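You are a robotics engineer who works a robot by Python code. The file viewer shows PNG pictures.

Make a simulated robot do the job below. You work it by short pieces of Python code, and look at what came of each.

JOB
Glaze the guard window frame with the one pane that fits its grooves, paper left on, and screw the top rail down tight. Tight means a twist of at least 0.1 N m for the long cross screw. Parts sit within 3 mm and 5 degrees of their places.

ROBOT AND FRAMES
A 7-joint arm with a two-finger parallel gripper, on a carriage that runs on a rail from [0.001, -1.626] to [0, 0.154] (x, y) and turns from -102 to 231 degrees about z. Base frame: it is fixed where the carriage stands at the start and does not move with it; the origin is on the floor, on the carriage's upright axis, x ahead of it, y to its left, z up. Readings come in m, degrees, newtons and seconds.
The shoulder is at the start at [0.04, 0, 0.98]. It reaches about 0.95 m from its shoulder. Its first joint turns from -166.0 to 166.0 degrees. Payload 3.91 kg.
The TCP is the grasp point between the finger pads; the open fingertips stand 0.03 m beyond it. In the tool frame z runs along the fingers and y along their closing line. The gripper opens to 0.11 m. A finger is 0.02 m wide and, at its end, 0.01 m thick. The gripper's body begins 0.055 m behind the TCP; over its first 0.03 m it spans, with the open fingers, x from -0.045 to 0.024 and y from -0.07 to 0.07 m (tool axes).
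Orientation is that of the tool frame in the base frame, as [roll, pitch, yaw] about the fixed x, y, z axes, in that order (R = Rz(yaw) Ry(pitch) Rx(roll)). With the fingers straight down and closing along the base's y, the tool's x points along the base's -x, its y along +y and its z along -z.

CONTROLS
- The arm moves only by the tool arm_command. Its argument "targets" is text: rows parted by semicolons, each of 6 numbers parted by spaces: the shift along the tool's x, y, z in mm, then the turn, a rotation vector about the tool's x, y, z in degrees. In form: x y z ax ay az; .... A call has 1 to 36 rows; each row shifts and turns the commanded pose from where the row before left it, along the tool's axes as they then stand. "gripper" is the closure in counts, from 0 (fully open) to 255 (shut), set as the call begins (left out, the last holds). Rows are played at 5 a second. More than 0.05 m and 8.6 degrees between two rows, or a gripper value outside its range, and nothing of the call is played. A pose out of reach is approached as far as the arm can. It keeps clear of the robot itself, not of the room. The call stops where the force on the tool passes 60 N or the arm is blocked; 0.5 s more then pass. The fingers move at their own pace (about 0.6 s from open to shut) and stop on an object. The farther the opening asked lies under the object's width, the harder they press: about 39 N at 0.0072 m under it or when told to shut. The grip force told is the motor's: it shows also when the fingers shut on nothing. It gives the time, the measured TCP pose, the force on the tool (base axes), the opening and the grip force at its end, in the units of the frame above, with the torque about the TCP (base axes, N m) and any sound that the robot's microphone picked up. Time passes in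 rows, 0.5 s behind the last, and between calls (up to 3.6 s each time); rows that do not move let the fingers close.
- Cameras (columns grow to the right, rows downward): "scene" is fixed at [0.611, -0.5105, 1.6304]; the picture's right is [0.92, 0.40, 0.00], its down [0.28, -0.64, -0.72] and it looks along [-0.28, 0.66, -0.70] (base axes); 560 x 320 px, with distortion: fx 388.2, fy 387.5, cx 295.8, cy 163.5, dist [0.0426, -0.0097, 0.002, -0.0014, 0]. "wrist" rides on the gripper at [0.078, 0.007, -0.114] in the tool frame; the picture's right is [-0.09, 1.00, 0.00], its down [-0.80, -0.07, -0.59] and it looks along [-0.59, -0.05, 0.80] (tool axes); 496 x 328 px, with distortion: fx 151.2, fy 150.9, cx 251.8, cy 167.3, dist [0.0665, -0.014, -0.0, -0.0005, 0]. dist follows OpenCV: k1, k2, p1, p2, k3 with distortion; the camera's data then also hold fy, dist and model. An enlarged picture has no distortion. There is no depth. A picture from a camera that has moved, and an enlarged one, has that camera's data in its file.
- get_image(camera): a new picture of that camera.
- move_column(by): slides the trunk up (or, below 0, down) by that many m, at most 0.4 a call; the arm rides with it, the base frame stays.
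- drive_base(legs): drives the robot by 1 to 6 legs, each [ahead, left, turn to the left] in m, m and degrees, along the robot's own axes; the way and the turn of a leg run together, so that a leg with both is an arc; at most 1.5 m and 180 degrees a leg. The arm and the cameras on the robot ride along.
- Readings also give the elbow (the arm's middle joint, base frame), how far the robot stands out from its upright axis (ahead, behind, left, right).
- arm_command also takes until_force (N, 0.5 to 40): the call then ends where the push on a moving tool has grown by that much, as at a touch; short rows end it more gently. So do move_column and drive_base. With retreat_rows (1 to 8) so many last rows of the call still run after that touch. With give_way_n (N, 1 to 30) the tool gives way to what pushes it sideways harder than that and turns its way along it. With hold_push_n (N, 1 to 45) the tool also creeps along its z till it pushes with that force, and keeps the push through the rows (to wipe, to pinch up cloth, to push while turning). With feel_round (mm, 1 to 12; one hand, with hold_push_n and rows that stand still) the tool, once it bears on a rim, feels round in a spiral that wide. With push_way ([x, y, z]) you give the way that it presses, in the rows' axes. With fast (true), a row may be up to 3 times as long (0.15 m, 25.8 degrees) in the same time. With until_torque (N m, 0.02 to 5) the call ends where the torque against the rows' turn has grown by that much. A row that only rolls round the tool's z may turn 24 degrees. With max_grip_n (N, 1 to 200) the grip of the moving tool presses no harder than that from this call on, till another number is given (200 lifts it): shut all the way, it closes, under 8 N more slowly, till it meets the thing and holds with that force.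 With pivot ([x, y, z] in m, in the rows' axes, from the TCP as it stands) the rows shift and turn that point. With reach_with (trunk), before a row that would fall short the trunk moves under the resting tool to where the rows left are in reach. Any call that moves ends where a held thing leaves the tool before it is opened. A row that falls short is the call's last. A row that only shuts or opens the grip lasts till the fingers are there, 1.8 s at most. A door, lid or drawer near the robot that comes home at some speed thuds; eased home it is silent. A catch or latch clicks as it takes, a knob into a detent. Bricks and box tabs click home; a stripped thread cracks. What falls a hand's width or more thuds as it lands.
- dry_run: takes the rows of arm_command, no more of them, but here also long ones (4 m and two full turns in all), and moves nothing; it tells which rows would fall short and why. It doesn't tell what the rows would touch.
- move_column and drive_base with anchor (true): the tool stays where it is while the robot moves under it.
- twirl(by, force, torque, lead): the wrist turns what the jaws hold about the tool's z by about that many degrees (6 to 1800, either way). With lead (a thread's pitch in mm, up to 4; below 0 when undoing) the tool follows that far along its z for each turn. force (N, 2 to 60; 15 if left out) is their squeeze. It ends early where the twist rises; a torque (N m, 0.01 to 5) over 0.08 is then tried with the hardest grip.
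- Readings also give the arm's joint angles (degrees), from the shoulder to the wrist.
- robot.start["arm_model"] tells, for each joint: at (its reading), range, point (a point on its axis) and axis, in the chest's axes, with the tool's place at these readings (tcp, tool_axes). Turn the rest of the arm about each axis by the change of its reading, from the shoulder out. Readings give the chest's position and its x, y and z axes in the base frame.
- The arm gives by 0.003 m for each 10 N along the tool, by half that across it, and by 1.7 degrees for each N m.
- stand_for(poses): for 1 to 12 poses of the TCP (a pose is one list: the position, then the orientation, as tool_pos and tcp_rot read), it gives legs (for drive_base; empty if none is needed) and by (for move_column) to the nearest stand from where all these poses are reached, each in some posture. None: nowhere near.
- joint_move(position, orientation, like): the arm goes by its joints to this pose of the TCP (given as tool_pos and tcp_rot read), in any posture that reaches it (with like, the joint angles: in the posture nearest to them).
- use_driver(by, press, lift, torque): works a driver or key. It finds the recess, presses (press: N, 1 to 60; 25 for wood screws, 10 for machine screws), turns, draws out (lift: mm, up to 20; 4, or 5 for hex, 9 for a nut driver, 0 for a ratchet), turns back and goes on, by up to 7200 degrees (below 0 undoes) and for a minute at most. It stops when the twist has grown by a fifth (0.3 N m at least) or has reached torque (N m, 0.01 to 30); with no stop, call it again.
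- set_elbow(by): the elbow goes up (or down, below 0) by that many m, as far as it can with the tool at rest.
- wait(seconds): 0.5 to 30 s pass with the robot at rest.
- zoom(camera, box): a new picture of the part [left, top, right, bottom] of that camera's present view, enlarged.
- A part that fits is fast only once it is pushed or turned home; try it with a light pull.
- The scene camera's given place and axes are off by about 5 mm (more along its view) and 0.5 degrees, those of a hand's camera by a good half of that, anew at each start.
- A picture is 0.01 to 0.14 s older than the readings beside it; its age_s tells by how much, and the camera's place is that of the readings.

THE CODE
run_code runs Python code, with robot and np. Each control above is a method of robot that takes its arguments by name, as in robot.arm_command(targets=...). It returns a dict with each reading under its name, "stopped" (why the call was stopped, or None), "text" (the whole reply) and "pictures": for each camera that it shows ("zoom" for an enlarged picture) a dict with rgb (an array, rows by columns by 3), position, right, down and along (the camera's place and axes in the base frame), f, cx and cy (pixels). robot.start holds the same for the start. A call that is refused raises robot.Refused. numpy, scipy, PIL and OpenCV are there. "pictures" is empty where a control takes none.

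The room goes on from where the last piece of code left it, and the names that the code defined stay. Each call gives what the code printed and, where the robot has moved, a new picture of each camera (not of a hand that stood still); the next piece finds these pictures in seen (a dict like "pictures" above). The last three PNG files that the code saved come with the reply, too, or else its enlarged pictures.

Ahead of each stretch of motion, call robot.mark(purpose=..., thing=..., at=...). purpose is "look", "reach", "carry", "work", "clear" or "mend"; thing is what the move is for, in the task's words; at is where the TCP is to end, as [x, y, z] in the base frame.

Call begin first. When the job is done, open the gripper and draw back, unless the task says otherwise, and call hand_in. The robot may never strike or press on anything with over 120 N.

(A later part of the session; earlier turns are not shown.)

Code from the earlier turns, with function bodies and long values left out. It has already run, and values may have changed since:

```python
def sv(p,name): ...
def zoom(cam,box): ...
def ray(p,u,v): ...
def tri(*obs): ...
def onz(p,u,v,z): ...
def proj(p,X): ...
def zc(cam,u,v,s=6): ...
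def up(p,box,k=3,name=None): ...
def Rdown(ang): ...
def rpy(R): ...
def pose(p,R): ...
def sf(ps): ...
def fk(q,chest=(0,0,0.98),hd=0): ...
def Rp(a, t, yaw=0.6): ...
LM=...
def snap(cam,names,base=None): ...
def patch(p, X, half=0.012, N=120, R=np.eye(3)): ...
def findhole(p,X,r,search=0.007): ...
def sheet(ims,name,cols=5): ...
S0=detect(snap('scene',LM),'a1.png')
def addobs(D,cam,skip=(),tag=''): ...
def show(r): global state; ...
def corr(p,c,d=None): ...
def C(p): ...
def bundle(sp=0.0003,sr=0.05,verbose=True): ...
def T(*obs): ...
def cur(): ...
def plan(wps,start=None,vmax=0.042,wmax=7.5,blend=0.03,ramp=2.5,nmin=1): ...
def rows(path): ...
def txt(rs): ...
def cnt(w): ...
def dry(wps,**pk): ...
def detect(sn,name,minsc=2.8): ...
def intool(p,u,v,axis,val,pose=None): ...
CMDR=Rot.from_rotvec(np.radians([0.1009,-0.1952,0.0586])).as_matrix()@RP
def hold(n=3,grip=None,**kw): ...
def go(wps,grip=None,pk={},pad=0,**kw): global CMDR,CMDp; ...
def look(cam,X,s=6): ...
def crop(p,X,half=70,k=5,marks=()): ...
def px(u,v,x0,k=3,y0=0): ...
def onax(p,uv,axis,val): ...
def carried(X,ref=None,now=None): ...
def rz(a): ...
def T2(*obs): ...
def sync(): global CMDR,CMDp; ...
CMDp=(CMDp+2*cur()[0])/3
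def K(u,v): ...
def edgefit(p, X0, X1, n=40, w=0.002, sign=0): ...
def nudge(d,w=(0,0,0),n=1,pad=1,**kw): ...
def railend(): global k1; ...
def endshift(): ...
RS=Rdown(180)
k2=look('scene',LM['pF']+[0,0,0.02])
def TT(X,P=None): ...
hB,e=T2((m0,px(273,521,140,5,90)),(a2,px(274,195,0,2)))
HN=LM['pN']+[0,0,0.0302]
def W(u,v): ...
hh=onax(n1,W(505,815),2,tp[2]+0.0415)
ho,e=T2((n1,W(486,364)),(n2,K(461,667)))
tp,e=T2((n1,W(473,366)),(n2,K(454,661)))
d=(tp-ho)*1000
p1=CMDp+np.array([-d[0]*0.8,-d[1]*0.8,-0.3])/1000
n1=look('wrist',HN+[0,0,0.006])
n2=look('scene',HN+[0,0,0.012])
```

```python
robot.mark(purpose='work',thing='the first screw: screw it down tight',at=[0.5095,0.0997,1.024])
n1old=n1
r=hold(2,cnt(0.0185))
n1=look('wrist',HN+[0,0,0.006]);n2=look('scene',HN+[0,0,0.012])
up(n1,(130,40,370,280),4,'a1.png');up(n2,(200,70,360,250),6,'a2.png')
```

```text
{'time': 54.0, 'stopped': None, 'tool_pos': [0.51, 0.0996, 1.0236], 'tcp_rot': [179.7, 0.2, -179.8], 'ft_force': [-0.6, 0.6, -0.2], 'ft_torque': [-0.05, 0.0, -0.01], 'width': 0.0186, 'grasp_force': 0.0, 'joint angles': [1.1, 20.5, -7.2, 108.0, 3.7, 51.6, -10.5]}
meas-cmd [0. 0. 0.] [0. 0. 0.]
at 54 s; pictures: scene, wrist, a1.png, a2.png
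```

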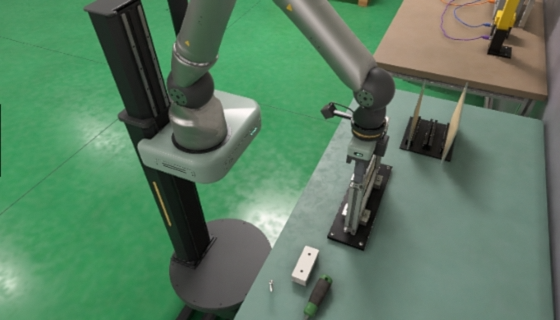

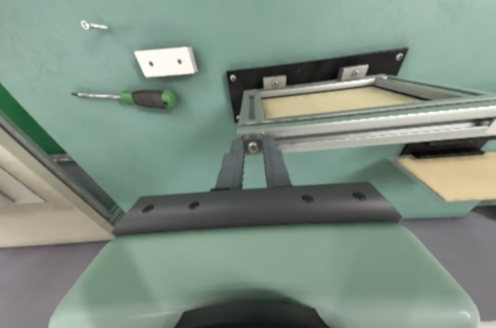

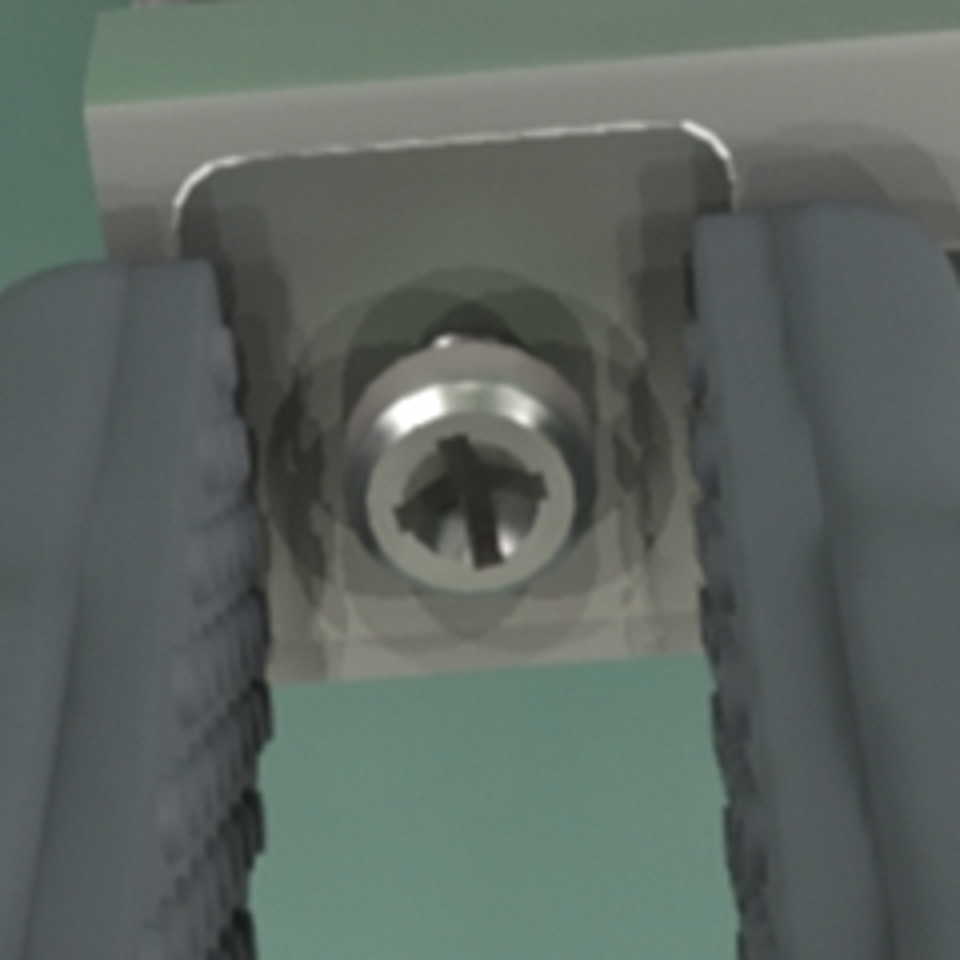

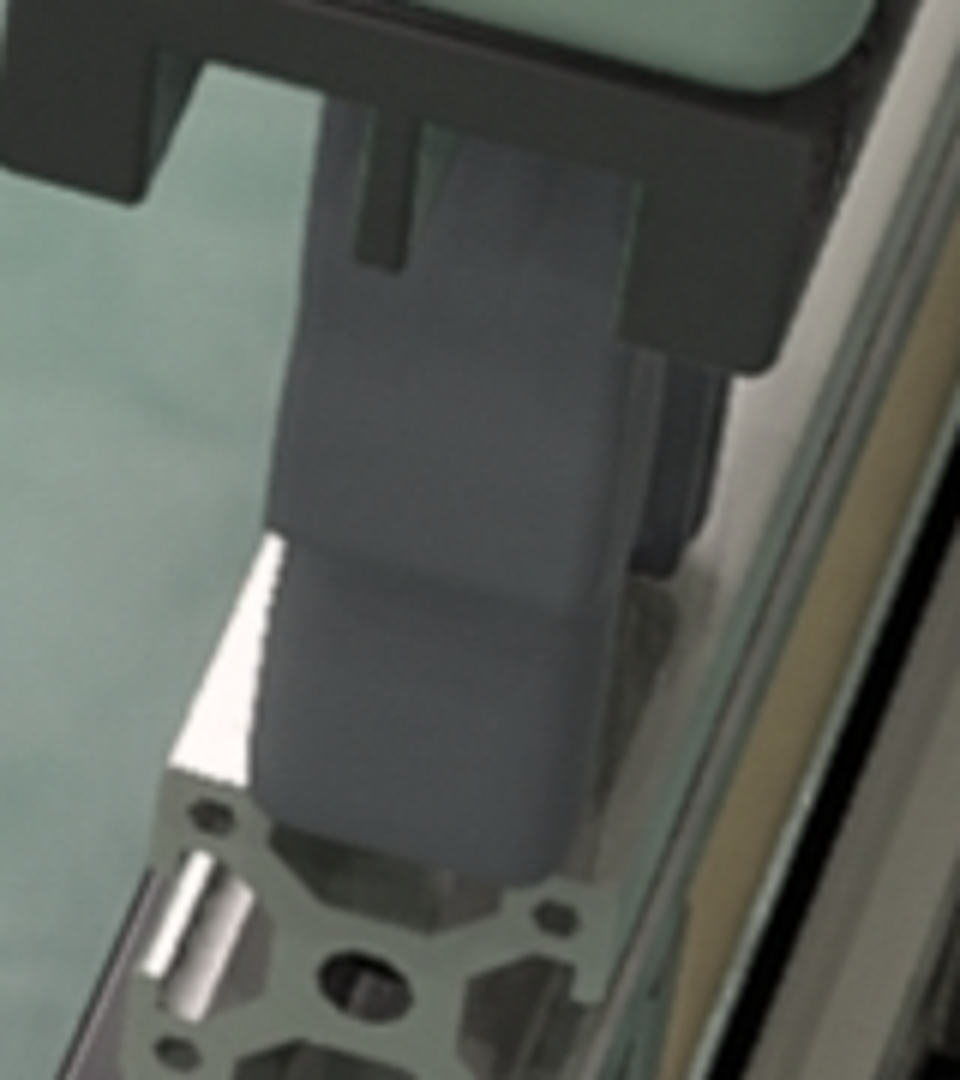

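```python
P,R=cur()
print('head',intool(n1,*W(471,500),2,0.0213),'tips',intool(n1,*W(210,261),2,0.028),intool(n1,*W(695,217),2,0.028))
print('finger left',onax(n2,K(251,770),1,P[1]-0.0185),'right',onax(n2,K(597,770),1,P[1]-0.0105))
print('finger step corner',onax(n2,K(269,532),1,P[1]-0.0093-0.014))
print('hole scene',onax(n2,K(461,667),2,HN[2]),HN)
print('plate front edge',intool(n1,*W(455,139),2,0.0307),'back rail edge',intool(n1,*W(485,672),2,0.0307),'front rail edge',intool(n1,*W(440,73),2,0.0307))
```

```text
head [ 0.0007 -0.0001  0.0213] tips [ 0.0095 -0.0104  0.028 ] [0.0096 0.0102 0.028 ]
finger left [0.5009 0.0811 0.9993] right [0.521  0.0891 0.9998]
finger step corner [0.5008 0.0763 1.0253]
hole scene [0.5097 0.0997 0.9943] [0.5099 0.0997 0.9943]
plate front edge [0.0128 0.0003 0.0307] back rail edge [-0.0137 -0.0006  0.0307] front rail edge [ 0.0158 -0.      0.0307]
at 54 s; pictures: none, as the robot has not moved
```

```python
p,u,v,_=S0['pF'];a=onz(C(p),u,v,LM['pF'][2]);b=onax(k2,K(498,428),2,LM['pF'][2]+0.0302);print('far hole - bore',(b-a)*1000)
r=nudge([-1.2,0,2.0],pad=0)
r=robot.twirl(by=1080,force=15,lead=0.8);print(r['text']);state=r;sync()
n1=look('wrist',HN+[0,0,0.006]);n2=look('scene',HN+[0,0,0.012])
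up(n1,(130,40,370,280),4,'a1.png');up(n2,(200,70,360,250),6,'a2.png')
```

```text
far hole - bore [-0.5734 -0.2643 30.2   ]
{'time': 54.5, 'stopped': None, 'tool_pos': [0.5101, 0.0989, 1.0256], 'tcp_rot': [179.7, 0.2, -179.8], 'ft_force': [0.3, -0.1, -0.3], 'ft_torque': [-0.02, 0.01, 0.02], 'width': 0.0186, 'grasp_force': 0.0, 'joint angles': [1.1, 20.3, -7.3, 108.0, 3.6, 51.8, -10.5]}
rows 1 err mm [ 1.3 -0.7  0. ] deg [0. 0. 0.]
time: 108.4
tool_pos: [0.5095, 0.0996, 1.0234]
tcp_rot: [-179.7, -0.1, -1.0]
ft_force: [-0.2, 0.2, 0.4]
mean force: [0.04, 0.1, -0.01]
ft_torque: [0.01, 0.0, -0.01]
width: 0.0176
grasp_force: 0.1
joint angles: [-32.3, 28.3, -50.0, 108.2, 26.4, 55.6, 151.0]
elbow: [0.2263, 0.2402, 1.4055]
trunk travel left (down, up): [-0.525, 0.065]
robot x, y, heading: [-0.0012, 0.1588, -0.1]
stands out: [0.612, 0.209, 0.269, 1.994]
chest position: [0.0004, 0.1569, 1.0809]
chest axes: [[1.0, -0.0019, 0.0], [0.0019, 1.0, 0.0], [0.0, 0.0, 1.0]]
fingers rolled: 1080.0
strokes: 7
at 108 s; pictures: scene, wrist, a1.png, a2.png
```

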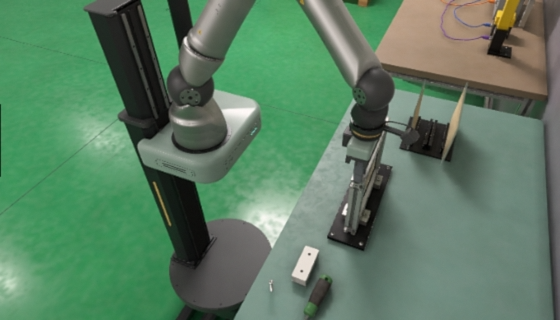

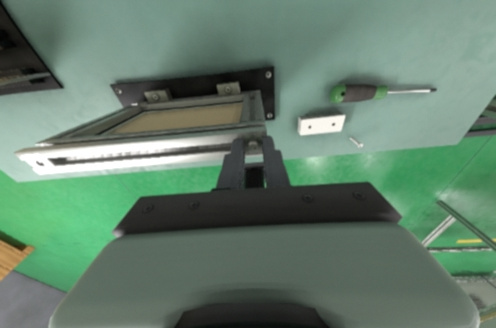

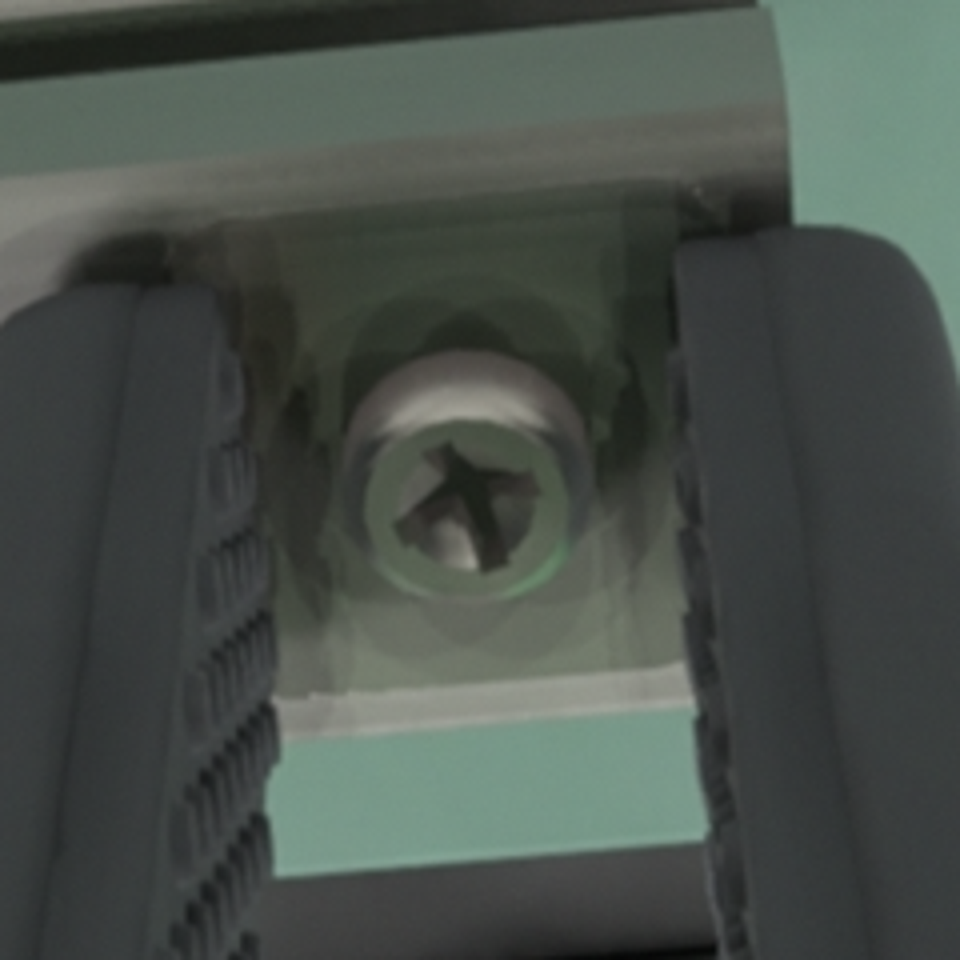

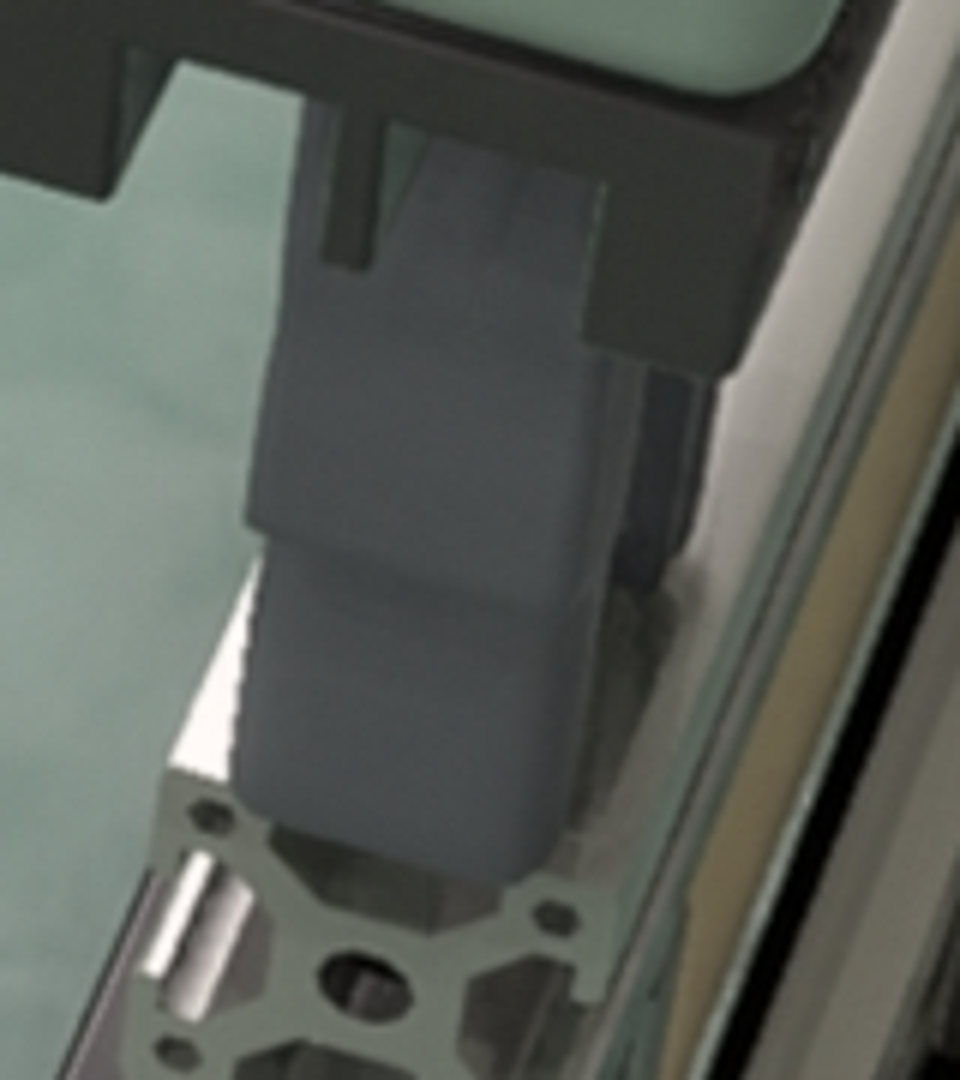

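```python
def height(p,head,front,back,zp):
    f=intool(p,*W(*front),2,zp);b=intool(p,*W(*back),2,zp);c=(f[0]+b[0])/2
    h=intool(p,*W(*head),0,c);return 'rail w',round((f[0]-b[0])*1000,1),'centre x',round(c*1000,1),'head top over rail',round((zp-h[2])*1000,2),h
print(height(n1,(467,507),(440,133),(485,724),0.0305))
print('before',height(n1old,(471,500),(440,73),(485,672),0.0307))
```

```text
('rail w', np.float64(29.6), 'centre x', np.float64(-1.5), 'head top over rail', np.float64(5.65), array([-0.0015, -0.0003,  0.0248]))
before ('rail w', np.float64(-29.6), 'centre x', np.float64(-0.4), 'head top over rail', np.float64(9.9), array([-0.0004,  0.0001,  0.0208]))
at 108 s; pictures: none, as the robot has not moved
```

```python
RB=Rdown(90)
wps=[(CMDp+[0,0,0.035],CMDR),([0.43,-0.06,1.05],Rdown(50)),([hB[0],hB[1],0.95],RB),([hB[0],hB[1],0.89],RB)]
print(robot.dry_run(targets=txt(rows(plan(wps+[([hB[0],hB[1],0.846],RB)],start=(CMDp,CMDR)))))['text'])
robot.mark(purpose='reach',thing='the second long cross screw',at=[float(hB[0]),float(hB[1]),0.846])
r=go(wps,pad=1,pk=dict(blend=0.018),grip=cnt(0.022))
W9=detect(snap('wrist',['k1','k2']),'a3.png')
m1=zc('wrist',254,140);m2=look('scene',hB+[0,0,0.015])
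up(m1,(130,40,370,280),4,'a1.png');up(m2,(180,0,380,318),3,'a2.png')
n2=look('scene',HN+[0,0,0.003]);up(n2,(230,115,330,215),10,'a3.png')
```

```text
every row is in reach
{'time': 112.2, 'stopped': None, 'tool_pos': [0.3888, -0.1292, 0.8883], 'tcp_rot': [-179.8, -0.1, 89.7], 'ft_force': [-0.8, 0.4, 0.2], 'ft_torque': [-0.03, 0.01, -0.02], 'width': 0.022, 'grasp_force': 0.0, 'joint angles': [18.1, 34.8, -25.9, 116.8, 26.4, 34.3, 28.0]}
rows 18 err mm [-1.1236  1.4926 -1.7   ] deg [ 0.1005  0.1997 -0.2998]
at 112 s; pictures: scene, wrist, a1.png, a2.png, a3.png
```

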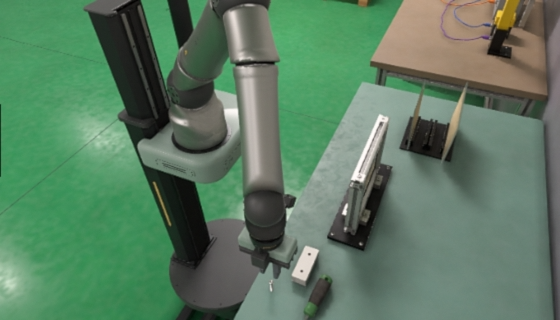

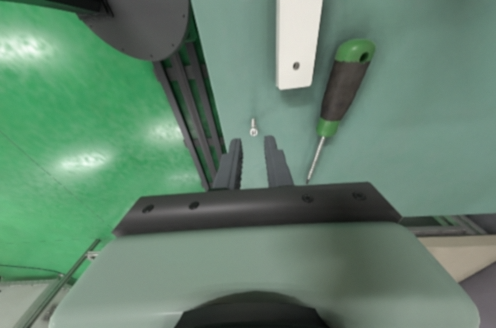

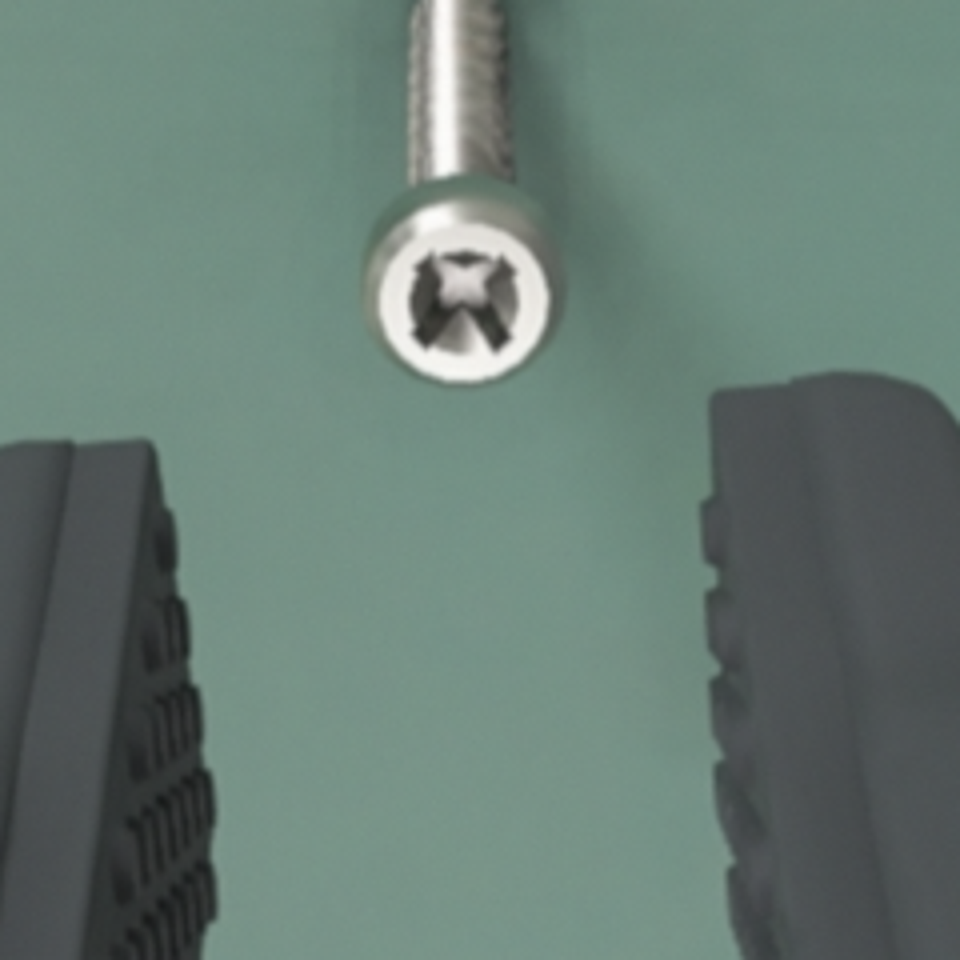

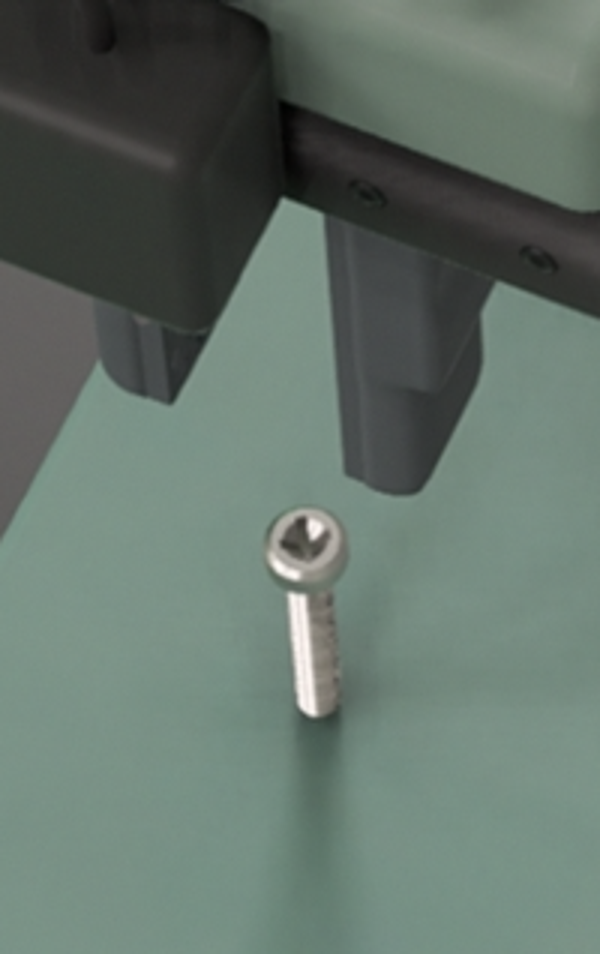

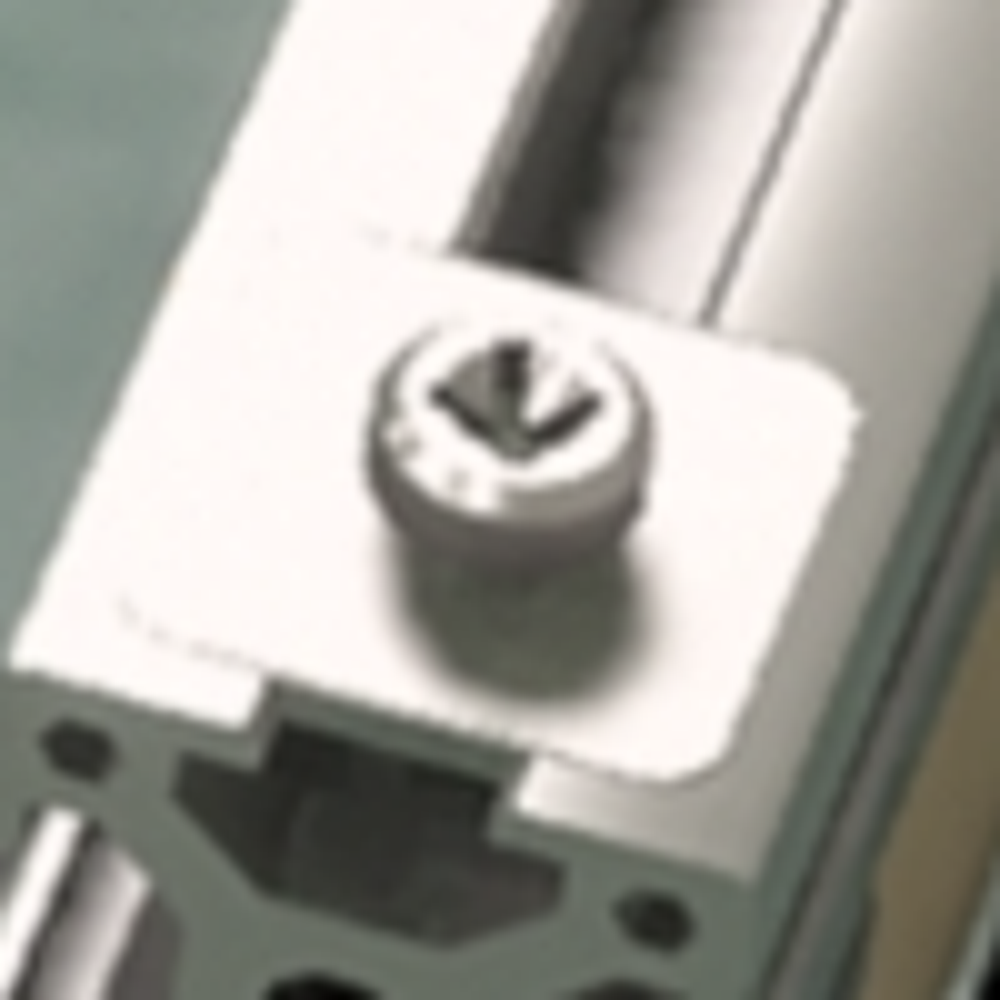

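```python
h=onax(n2,px(516,399,230,10,115),1,HN[1]);print('screw 1 head top',h,'over plate',(h[2]-HN[2])*1000)
hB2,e=T2((m1,W(464,301)),(m2,px(306,539,180,3)));print('head B',hB2,e,hB)
tl,e1_=T2((m1,W(215,918)),(m2,px(172,404,180,3)));print('tip L far corner',TT(tl),e1_)
a=intool(m1,*W(150,441),2,0.028);b=intool(m1,*W(712,393),2,0.028);off=(a+b)/2-[0.010,0,0.028];print('off',off)
hb=TT(onax(m1,W(464,301),2,0.8237))-off;print('head rel. fingers',hb)
P,R=cur();d=R@(hb-[0,0,0.0215]);print('move',d)
```

```text
screw 1 head top [0.5099 0.0997 0.9998] over plate 5.584897022306801
head B [ 0.3893 -0.1308  0.8237] [0.628 0.628] [ 0.3899 -0.1307  0.8234]
tip L far corner [-0.0116 -0.0112  0.023 ] [1.2149 1.2149]
off [-0.0009 -0.0008 -0.    ]
head rel. fingers [-0.001   0.0009  0.0646]
move [ 0.0008 -0.0009 -0.0431]
at 112 s; pictures: none, as the robot has not moved
```

```python
r=go([(CMDp+d,CMDR)],pk=dict(vmax=0.016),pad=1)
m1=zc('wrist',254,140);m2=look('scene',hB)
up(m1,(130,40,370,280),4,'a1.png');up(m2,(180,0,380,318),3,'a2.png')
```

```text
{'time': 113.7, 'stopped': None, 'tool_pos': [0.3915, -0.1293, 0.8461], 'tcp_rot': [-179.8, -0.1, 89.7], 'ft_force': [-0.1, 0.2, -0.9], 'ft_torque': [-0.02, -0.01, 0.01], 'width': 0.022, 'grasp_force': 0.1, 'joint angles': [21.1, 40.0, -22.2, 116.2, 29.7, 29.5, 25.3]}
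rows 7 err mm [ 0.8027  2.3097 -0.7987] deg [ 0.1005  0.1997 -0.2998]
at 114 s; pictures: scene, wrist, a1.png, a2.png
```

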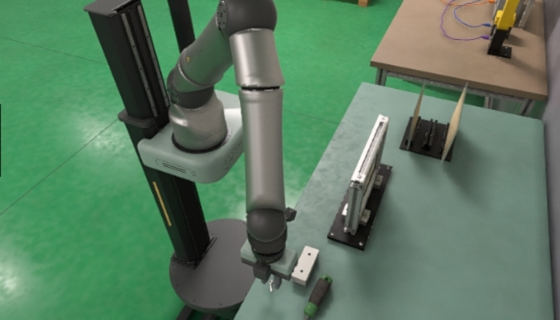

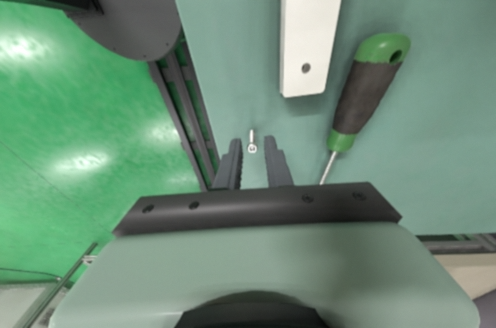

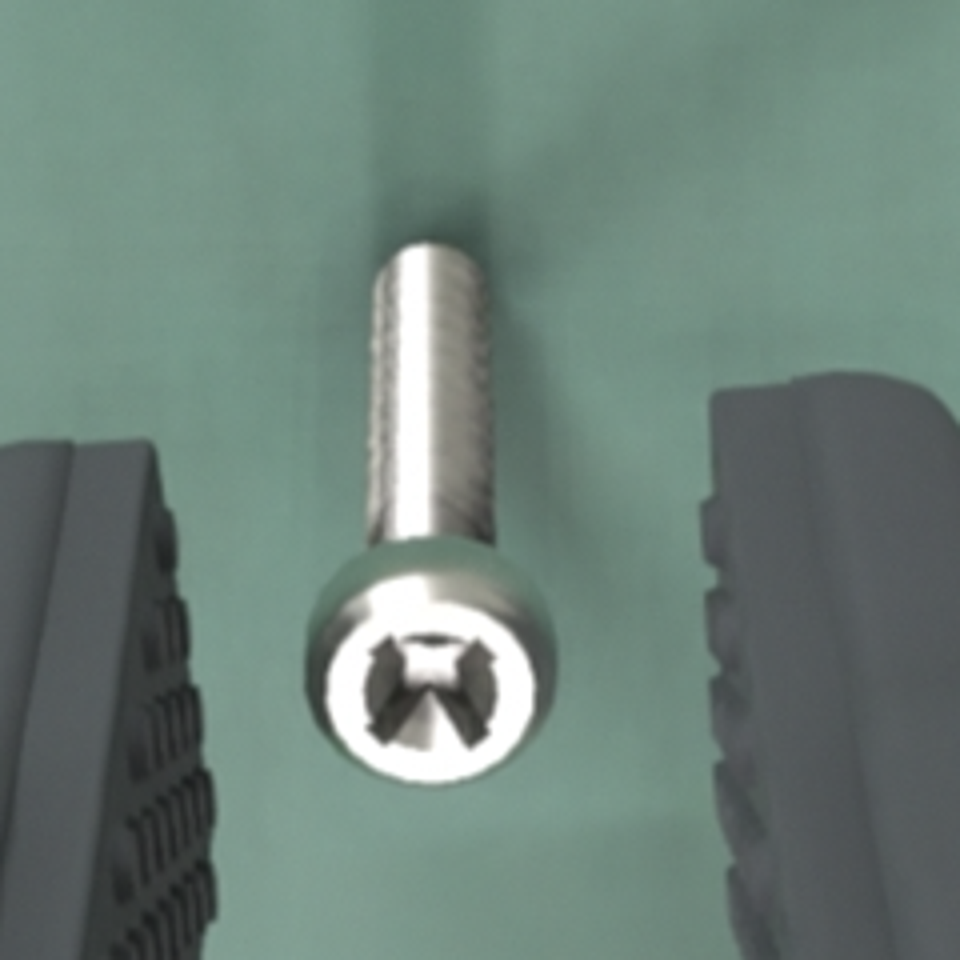

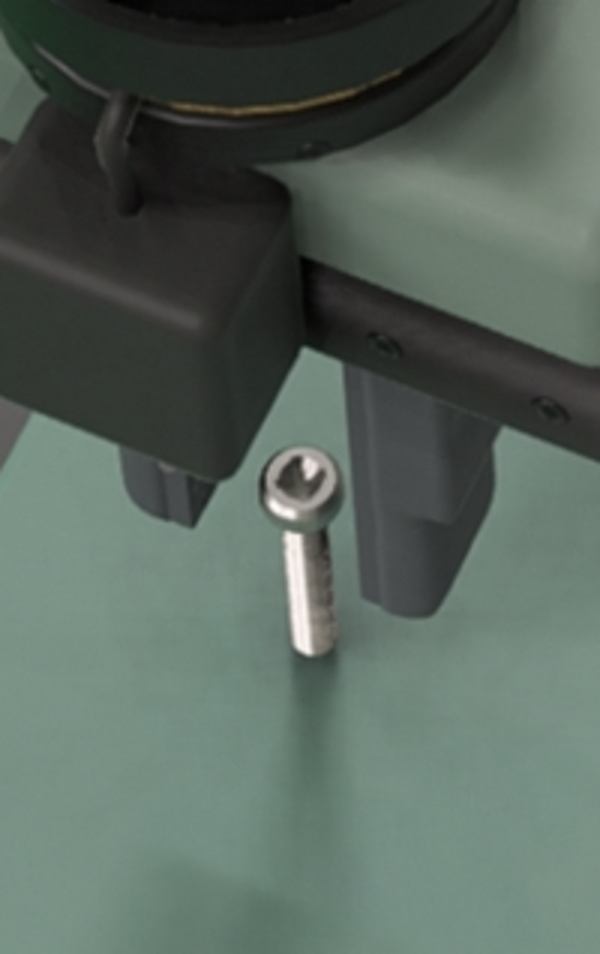

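```python
r=nudge([-0.7,-0.3,-0.3],pad=0)
r=hold(6,255,max_grip_n=20)
m1=zc('wrist',254,140);m2=look('scene',hB)
up(m1,(130,40,370,280),4,'a1.png');up(m2,(180,0,380,318),3,'a2.png')
```

```text
{'time': 114.1, 'stopped': None, 'tool_pos': [0.3887, -0.1304, 0.8465], 'tcp_rot': [-179.8, -0.1, 89.7], 'ft_force': [1.0, -0.5, 0.3], 'ft_torque': [0.01, 0.02, 0.0], 'width': 0.022, 'grasp_force': 0.0, 'joint angles': [21.2, 39.9, -22.1, 116.3, 29.7, 29.4, 25.2]}
rows 1 err mm [-1.2973  1.5097 -0.0987] deg [ 0.1005  0.1997 -0.2998]
{'time': 116.1, 'stopped': None, 'tool_pos': [0.3891, -0.1308, 0.8465], 'tcp_rot': [-179.8, -0.1, 89.7], 'ft_force': [-0.4, -0.8, 0.5], 'ft_torque': [0.0, -0.02, -0.03], 'width': 0.0096, 'grasp_force': 18.9, 'joint angles': [21.2, 40.0, -22.1, 116.2, 29.7, 29.5, 25.2]}
meas-cmd [-0.8973  1.1097 -0.0987] [ 0.1005  0.1997 -0.2998]
at 116 s; pictures: scene, wrist, a1.png, a2.png
```

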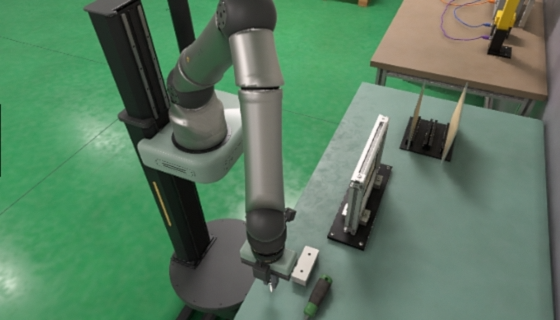

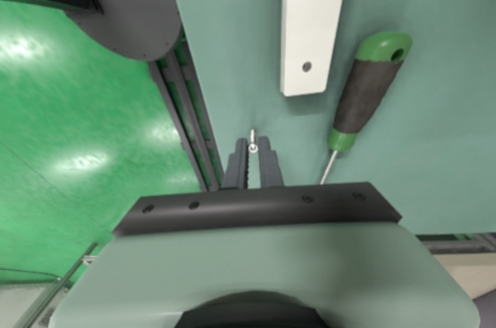

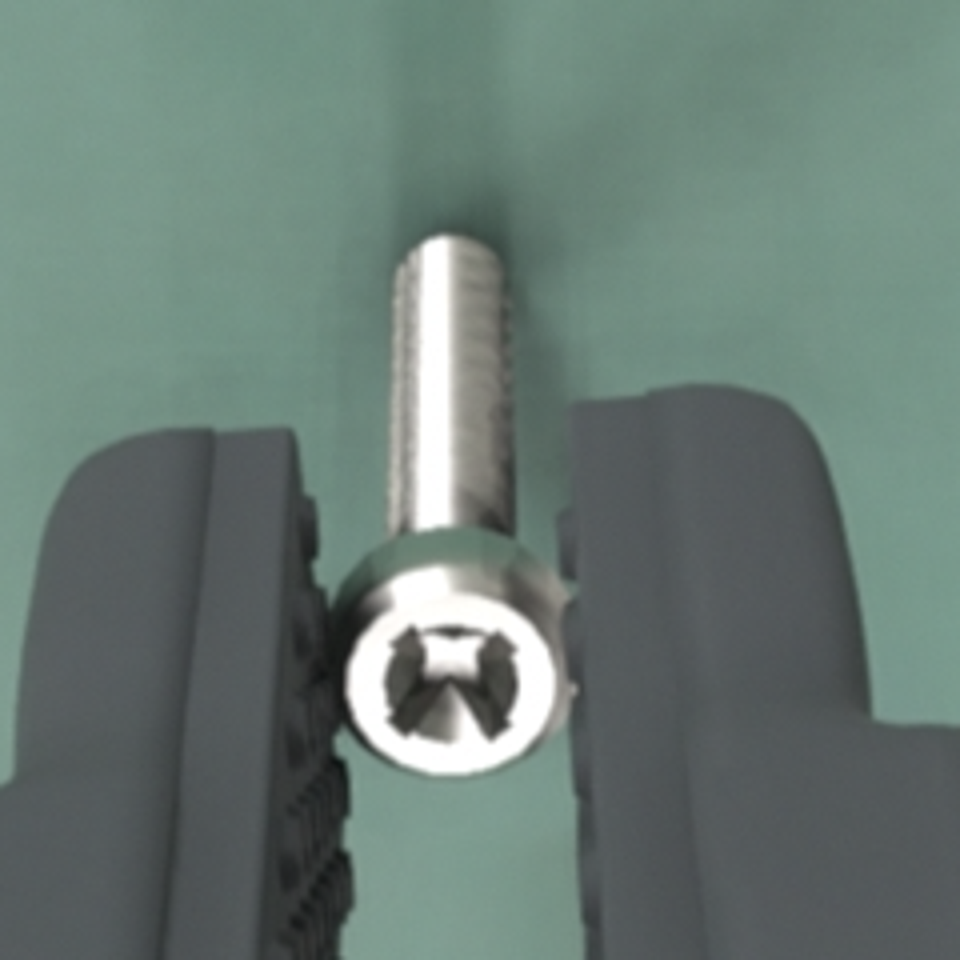

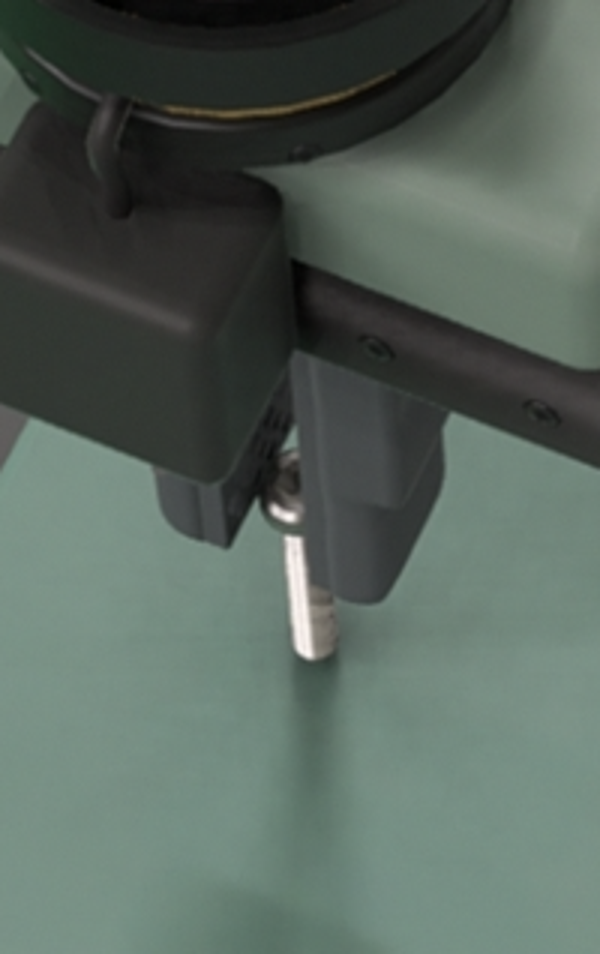

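```python
CMDp=(CMDp+cur()[0])/2
HF=LM['pF']+[-0.0006,-0.0003,0.0302]
robot.mark(purpose='carry',thing='the second screw, into the far hole of the top rail',at=[float(HF[0]),float(HF[1]),1.024])
r=go([([0.391,-0.125,0.95],Rdown(95)),([0.42,0.03,1.095],Rdown(135)),([HF[0]+0.001,HF[1],1.095],RS),([HF[0]+0.001,HF[1],1.0595],RS)],pk=dict(vmax=0.04,blend=0.025,ramp=3),pad=1)
n1=look('wrist',HF+[0,0,0.012]);n2=look('scene',HF+[0,0,0.012])
up(n1,(130,40,370,280),4,'a1.png');up(n2,(200,70,360,250),6,'a2.png')
```

```text
{'time': 120.6, 'stopped': None, 'tool_pos': [0.5095, 0.3282, 1.0597], 'tcp_rot': [180.0, 0.2, 179.8], 'ft_force': [0.0, -0.4, 0.0], 'ft_torque': [0.0, 0.0, 0.0], 'width': 0.0096, 'grasp_force': 18.6, 'joint angles': [-21.8, 21.3, -2.1, 100.2, 0.8, 58.3, 19.5]}
rows 21 err mm [-0.4212 -1.4014  0.2   ] deg [-0.0003 -0.2    -0.2   ]
at 121 s; pictures: scene, wrist, a1.png, a2.png
```

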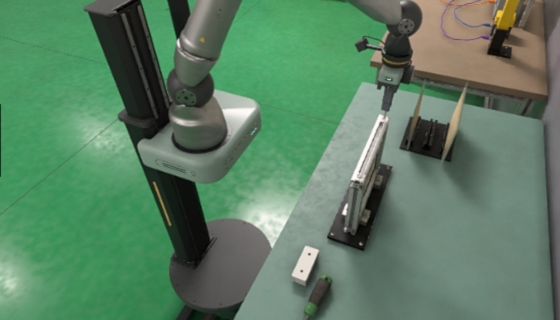

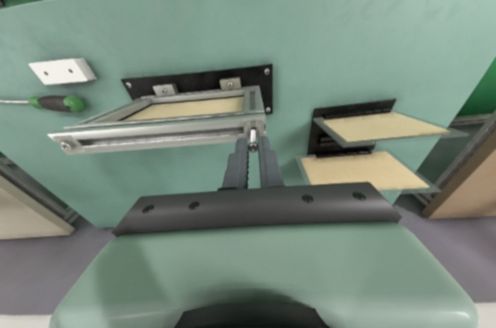

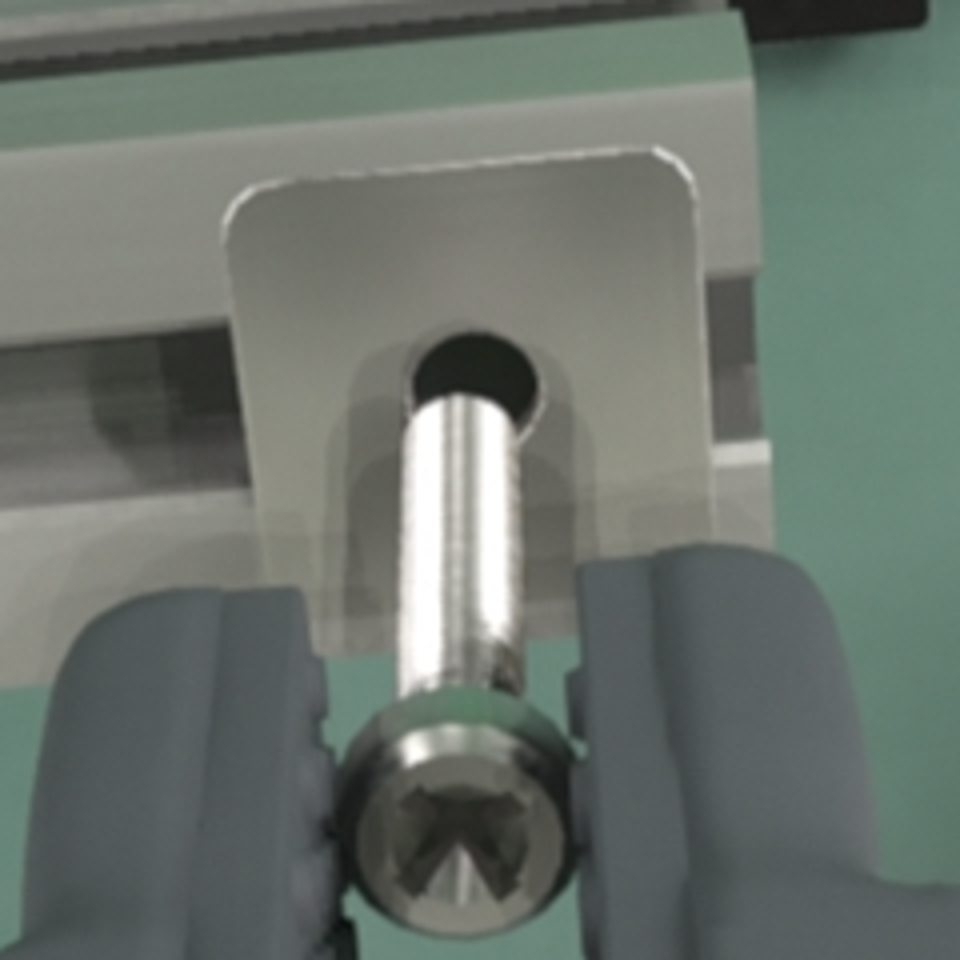

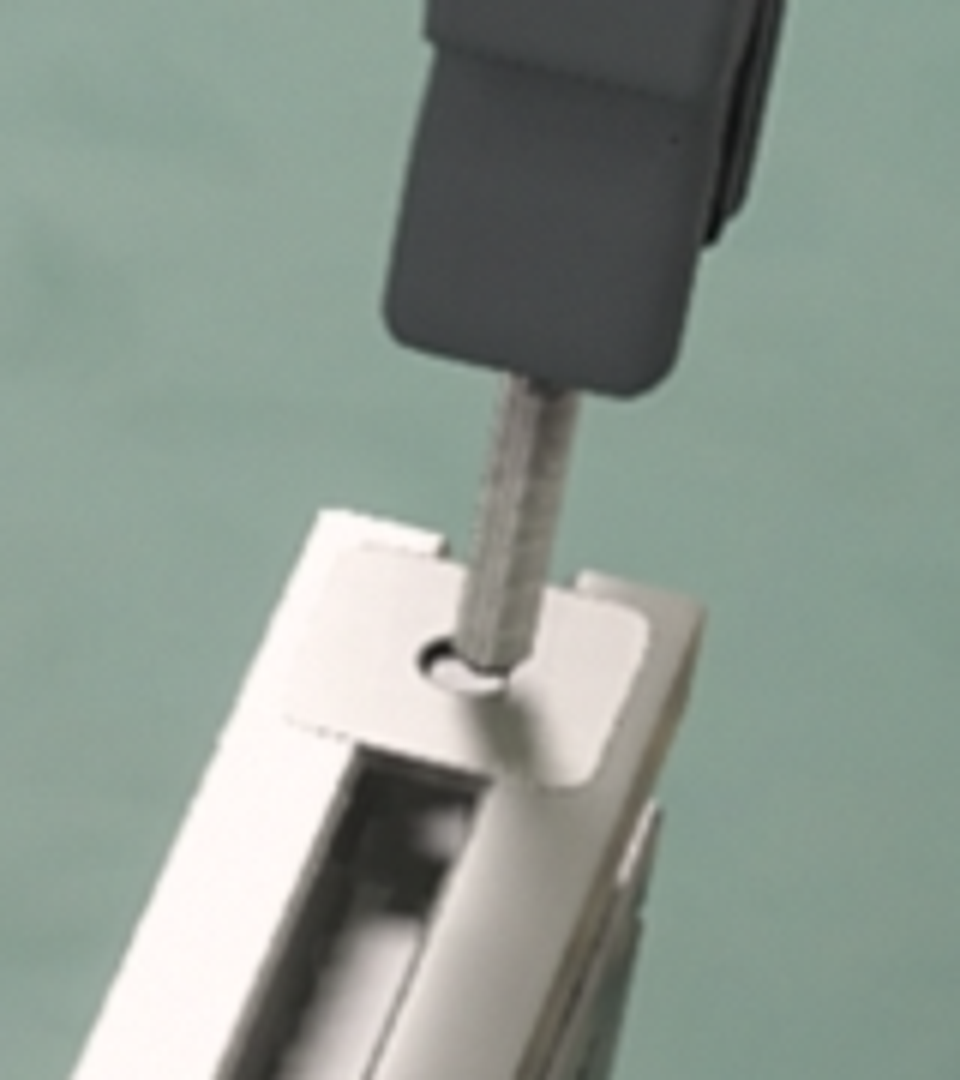

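```python
ho,e=T2((n1,W(476,387)),(n2,K(464,666)));print('hole',ho,e,'bore',LM['pF'])
tp,e=T2((n1,W(461,446)),(n2,K(494,647)));d=(tp-ho)*1000;print('tip',tp,e,'off',d,'in tool',TT(tp))
hh=onax(n1,W(462,842),2,tp[2]+0.0415);print('head',(hh-tp)*1000,TT(hh))
print('scene shank',onax(n2,K(541,400),1,tp[1]),onax(n2,K(496,630),1,tp[1]))
r=nudge([-d[0],-d[1],-(d[2]-1.2)],n=2)
n1=look('wrist',HF+[0,0,0.012]);n2=look('scene',HF+[0,0,0.012])
up(n1,(130,40,370,280),4,'a1.png');up(n2,(200,70,360,250),6,'a2.png')
```

```text
hole [0.5091 0.3299 0.9941] [0.0358 0.0358] bore [0.5095 0.3299 0.9641]
tip [0.511  0.3289 0.9971] [0.122 0.122] off [ 1.9277 -0.9418  3.0067] in tool [-0.0013  0.0007  0.0626]
head [-0.6673 -0.3573 41.5   ] [-0.0007  0.0004  0.0211]
scene shank [0.5109 0.3289 1.0199] [0.511  0.3289 0.9987]
{'time': 121.2, 'stopped': None, 'tool_pos': [0.5086, 0.3299, 1.0597], 'tcp_rot': [179.9, 0.3, 179.7], 'ft_force': [-0.7, -0.7, -0.3], 'ft_torque': [0.01, 0.04, 0.01], 'width': 0.0096, 'grasp_force': 19.4, 'joint angles': [-21.9, 21.2, -2.0, 100.6, 0.8, 58.0, 19.7]}
rows 3 err mm [ 0.6065 -0.6432  2.0067] deg [ 0.0992 -0.3003 -0.2997]
at 121 s; pictures: scene, wrist, a1.png, a2.png
```

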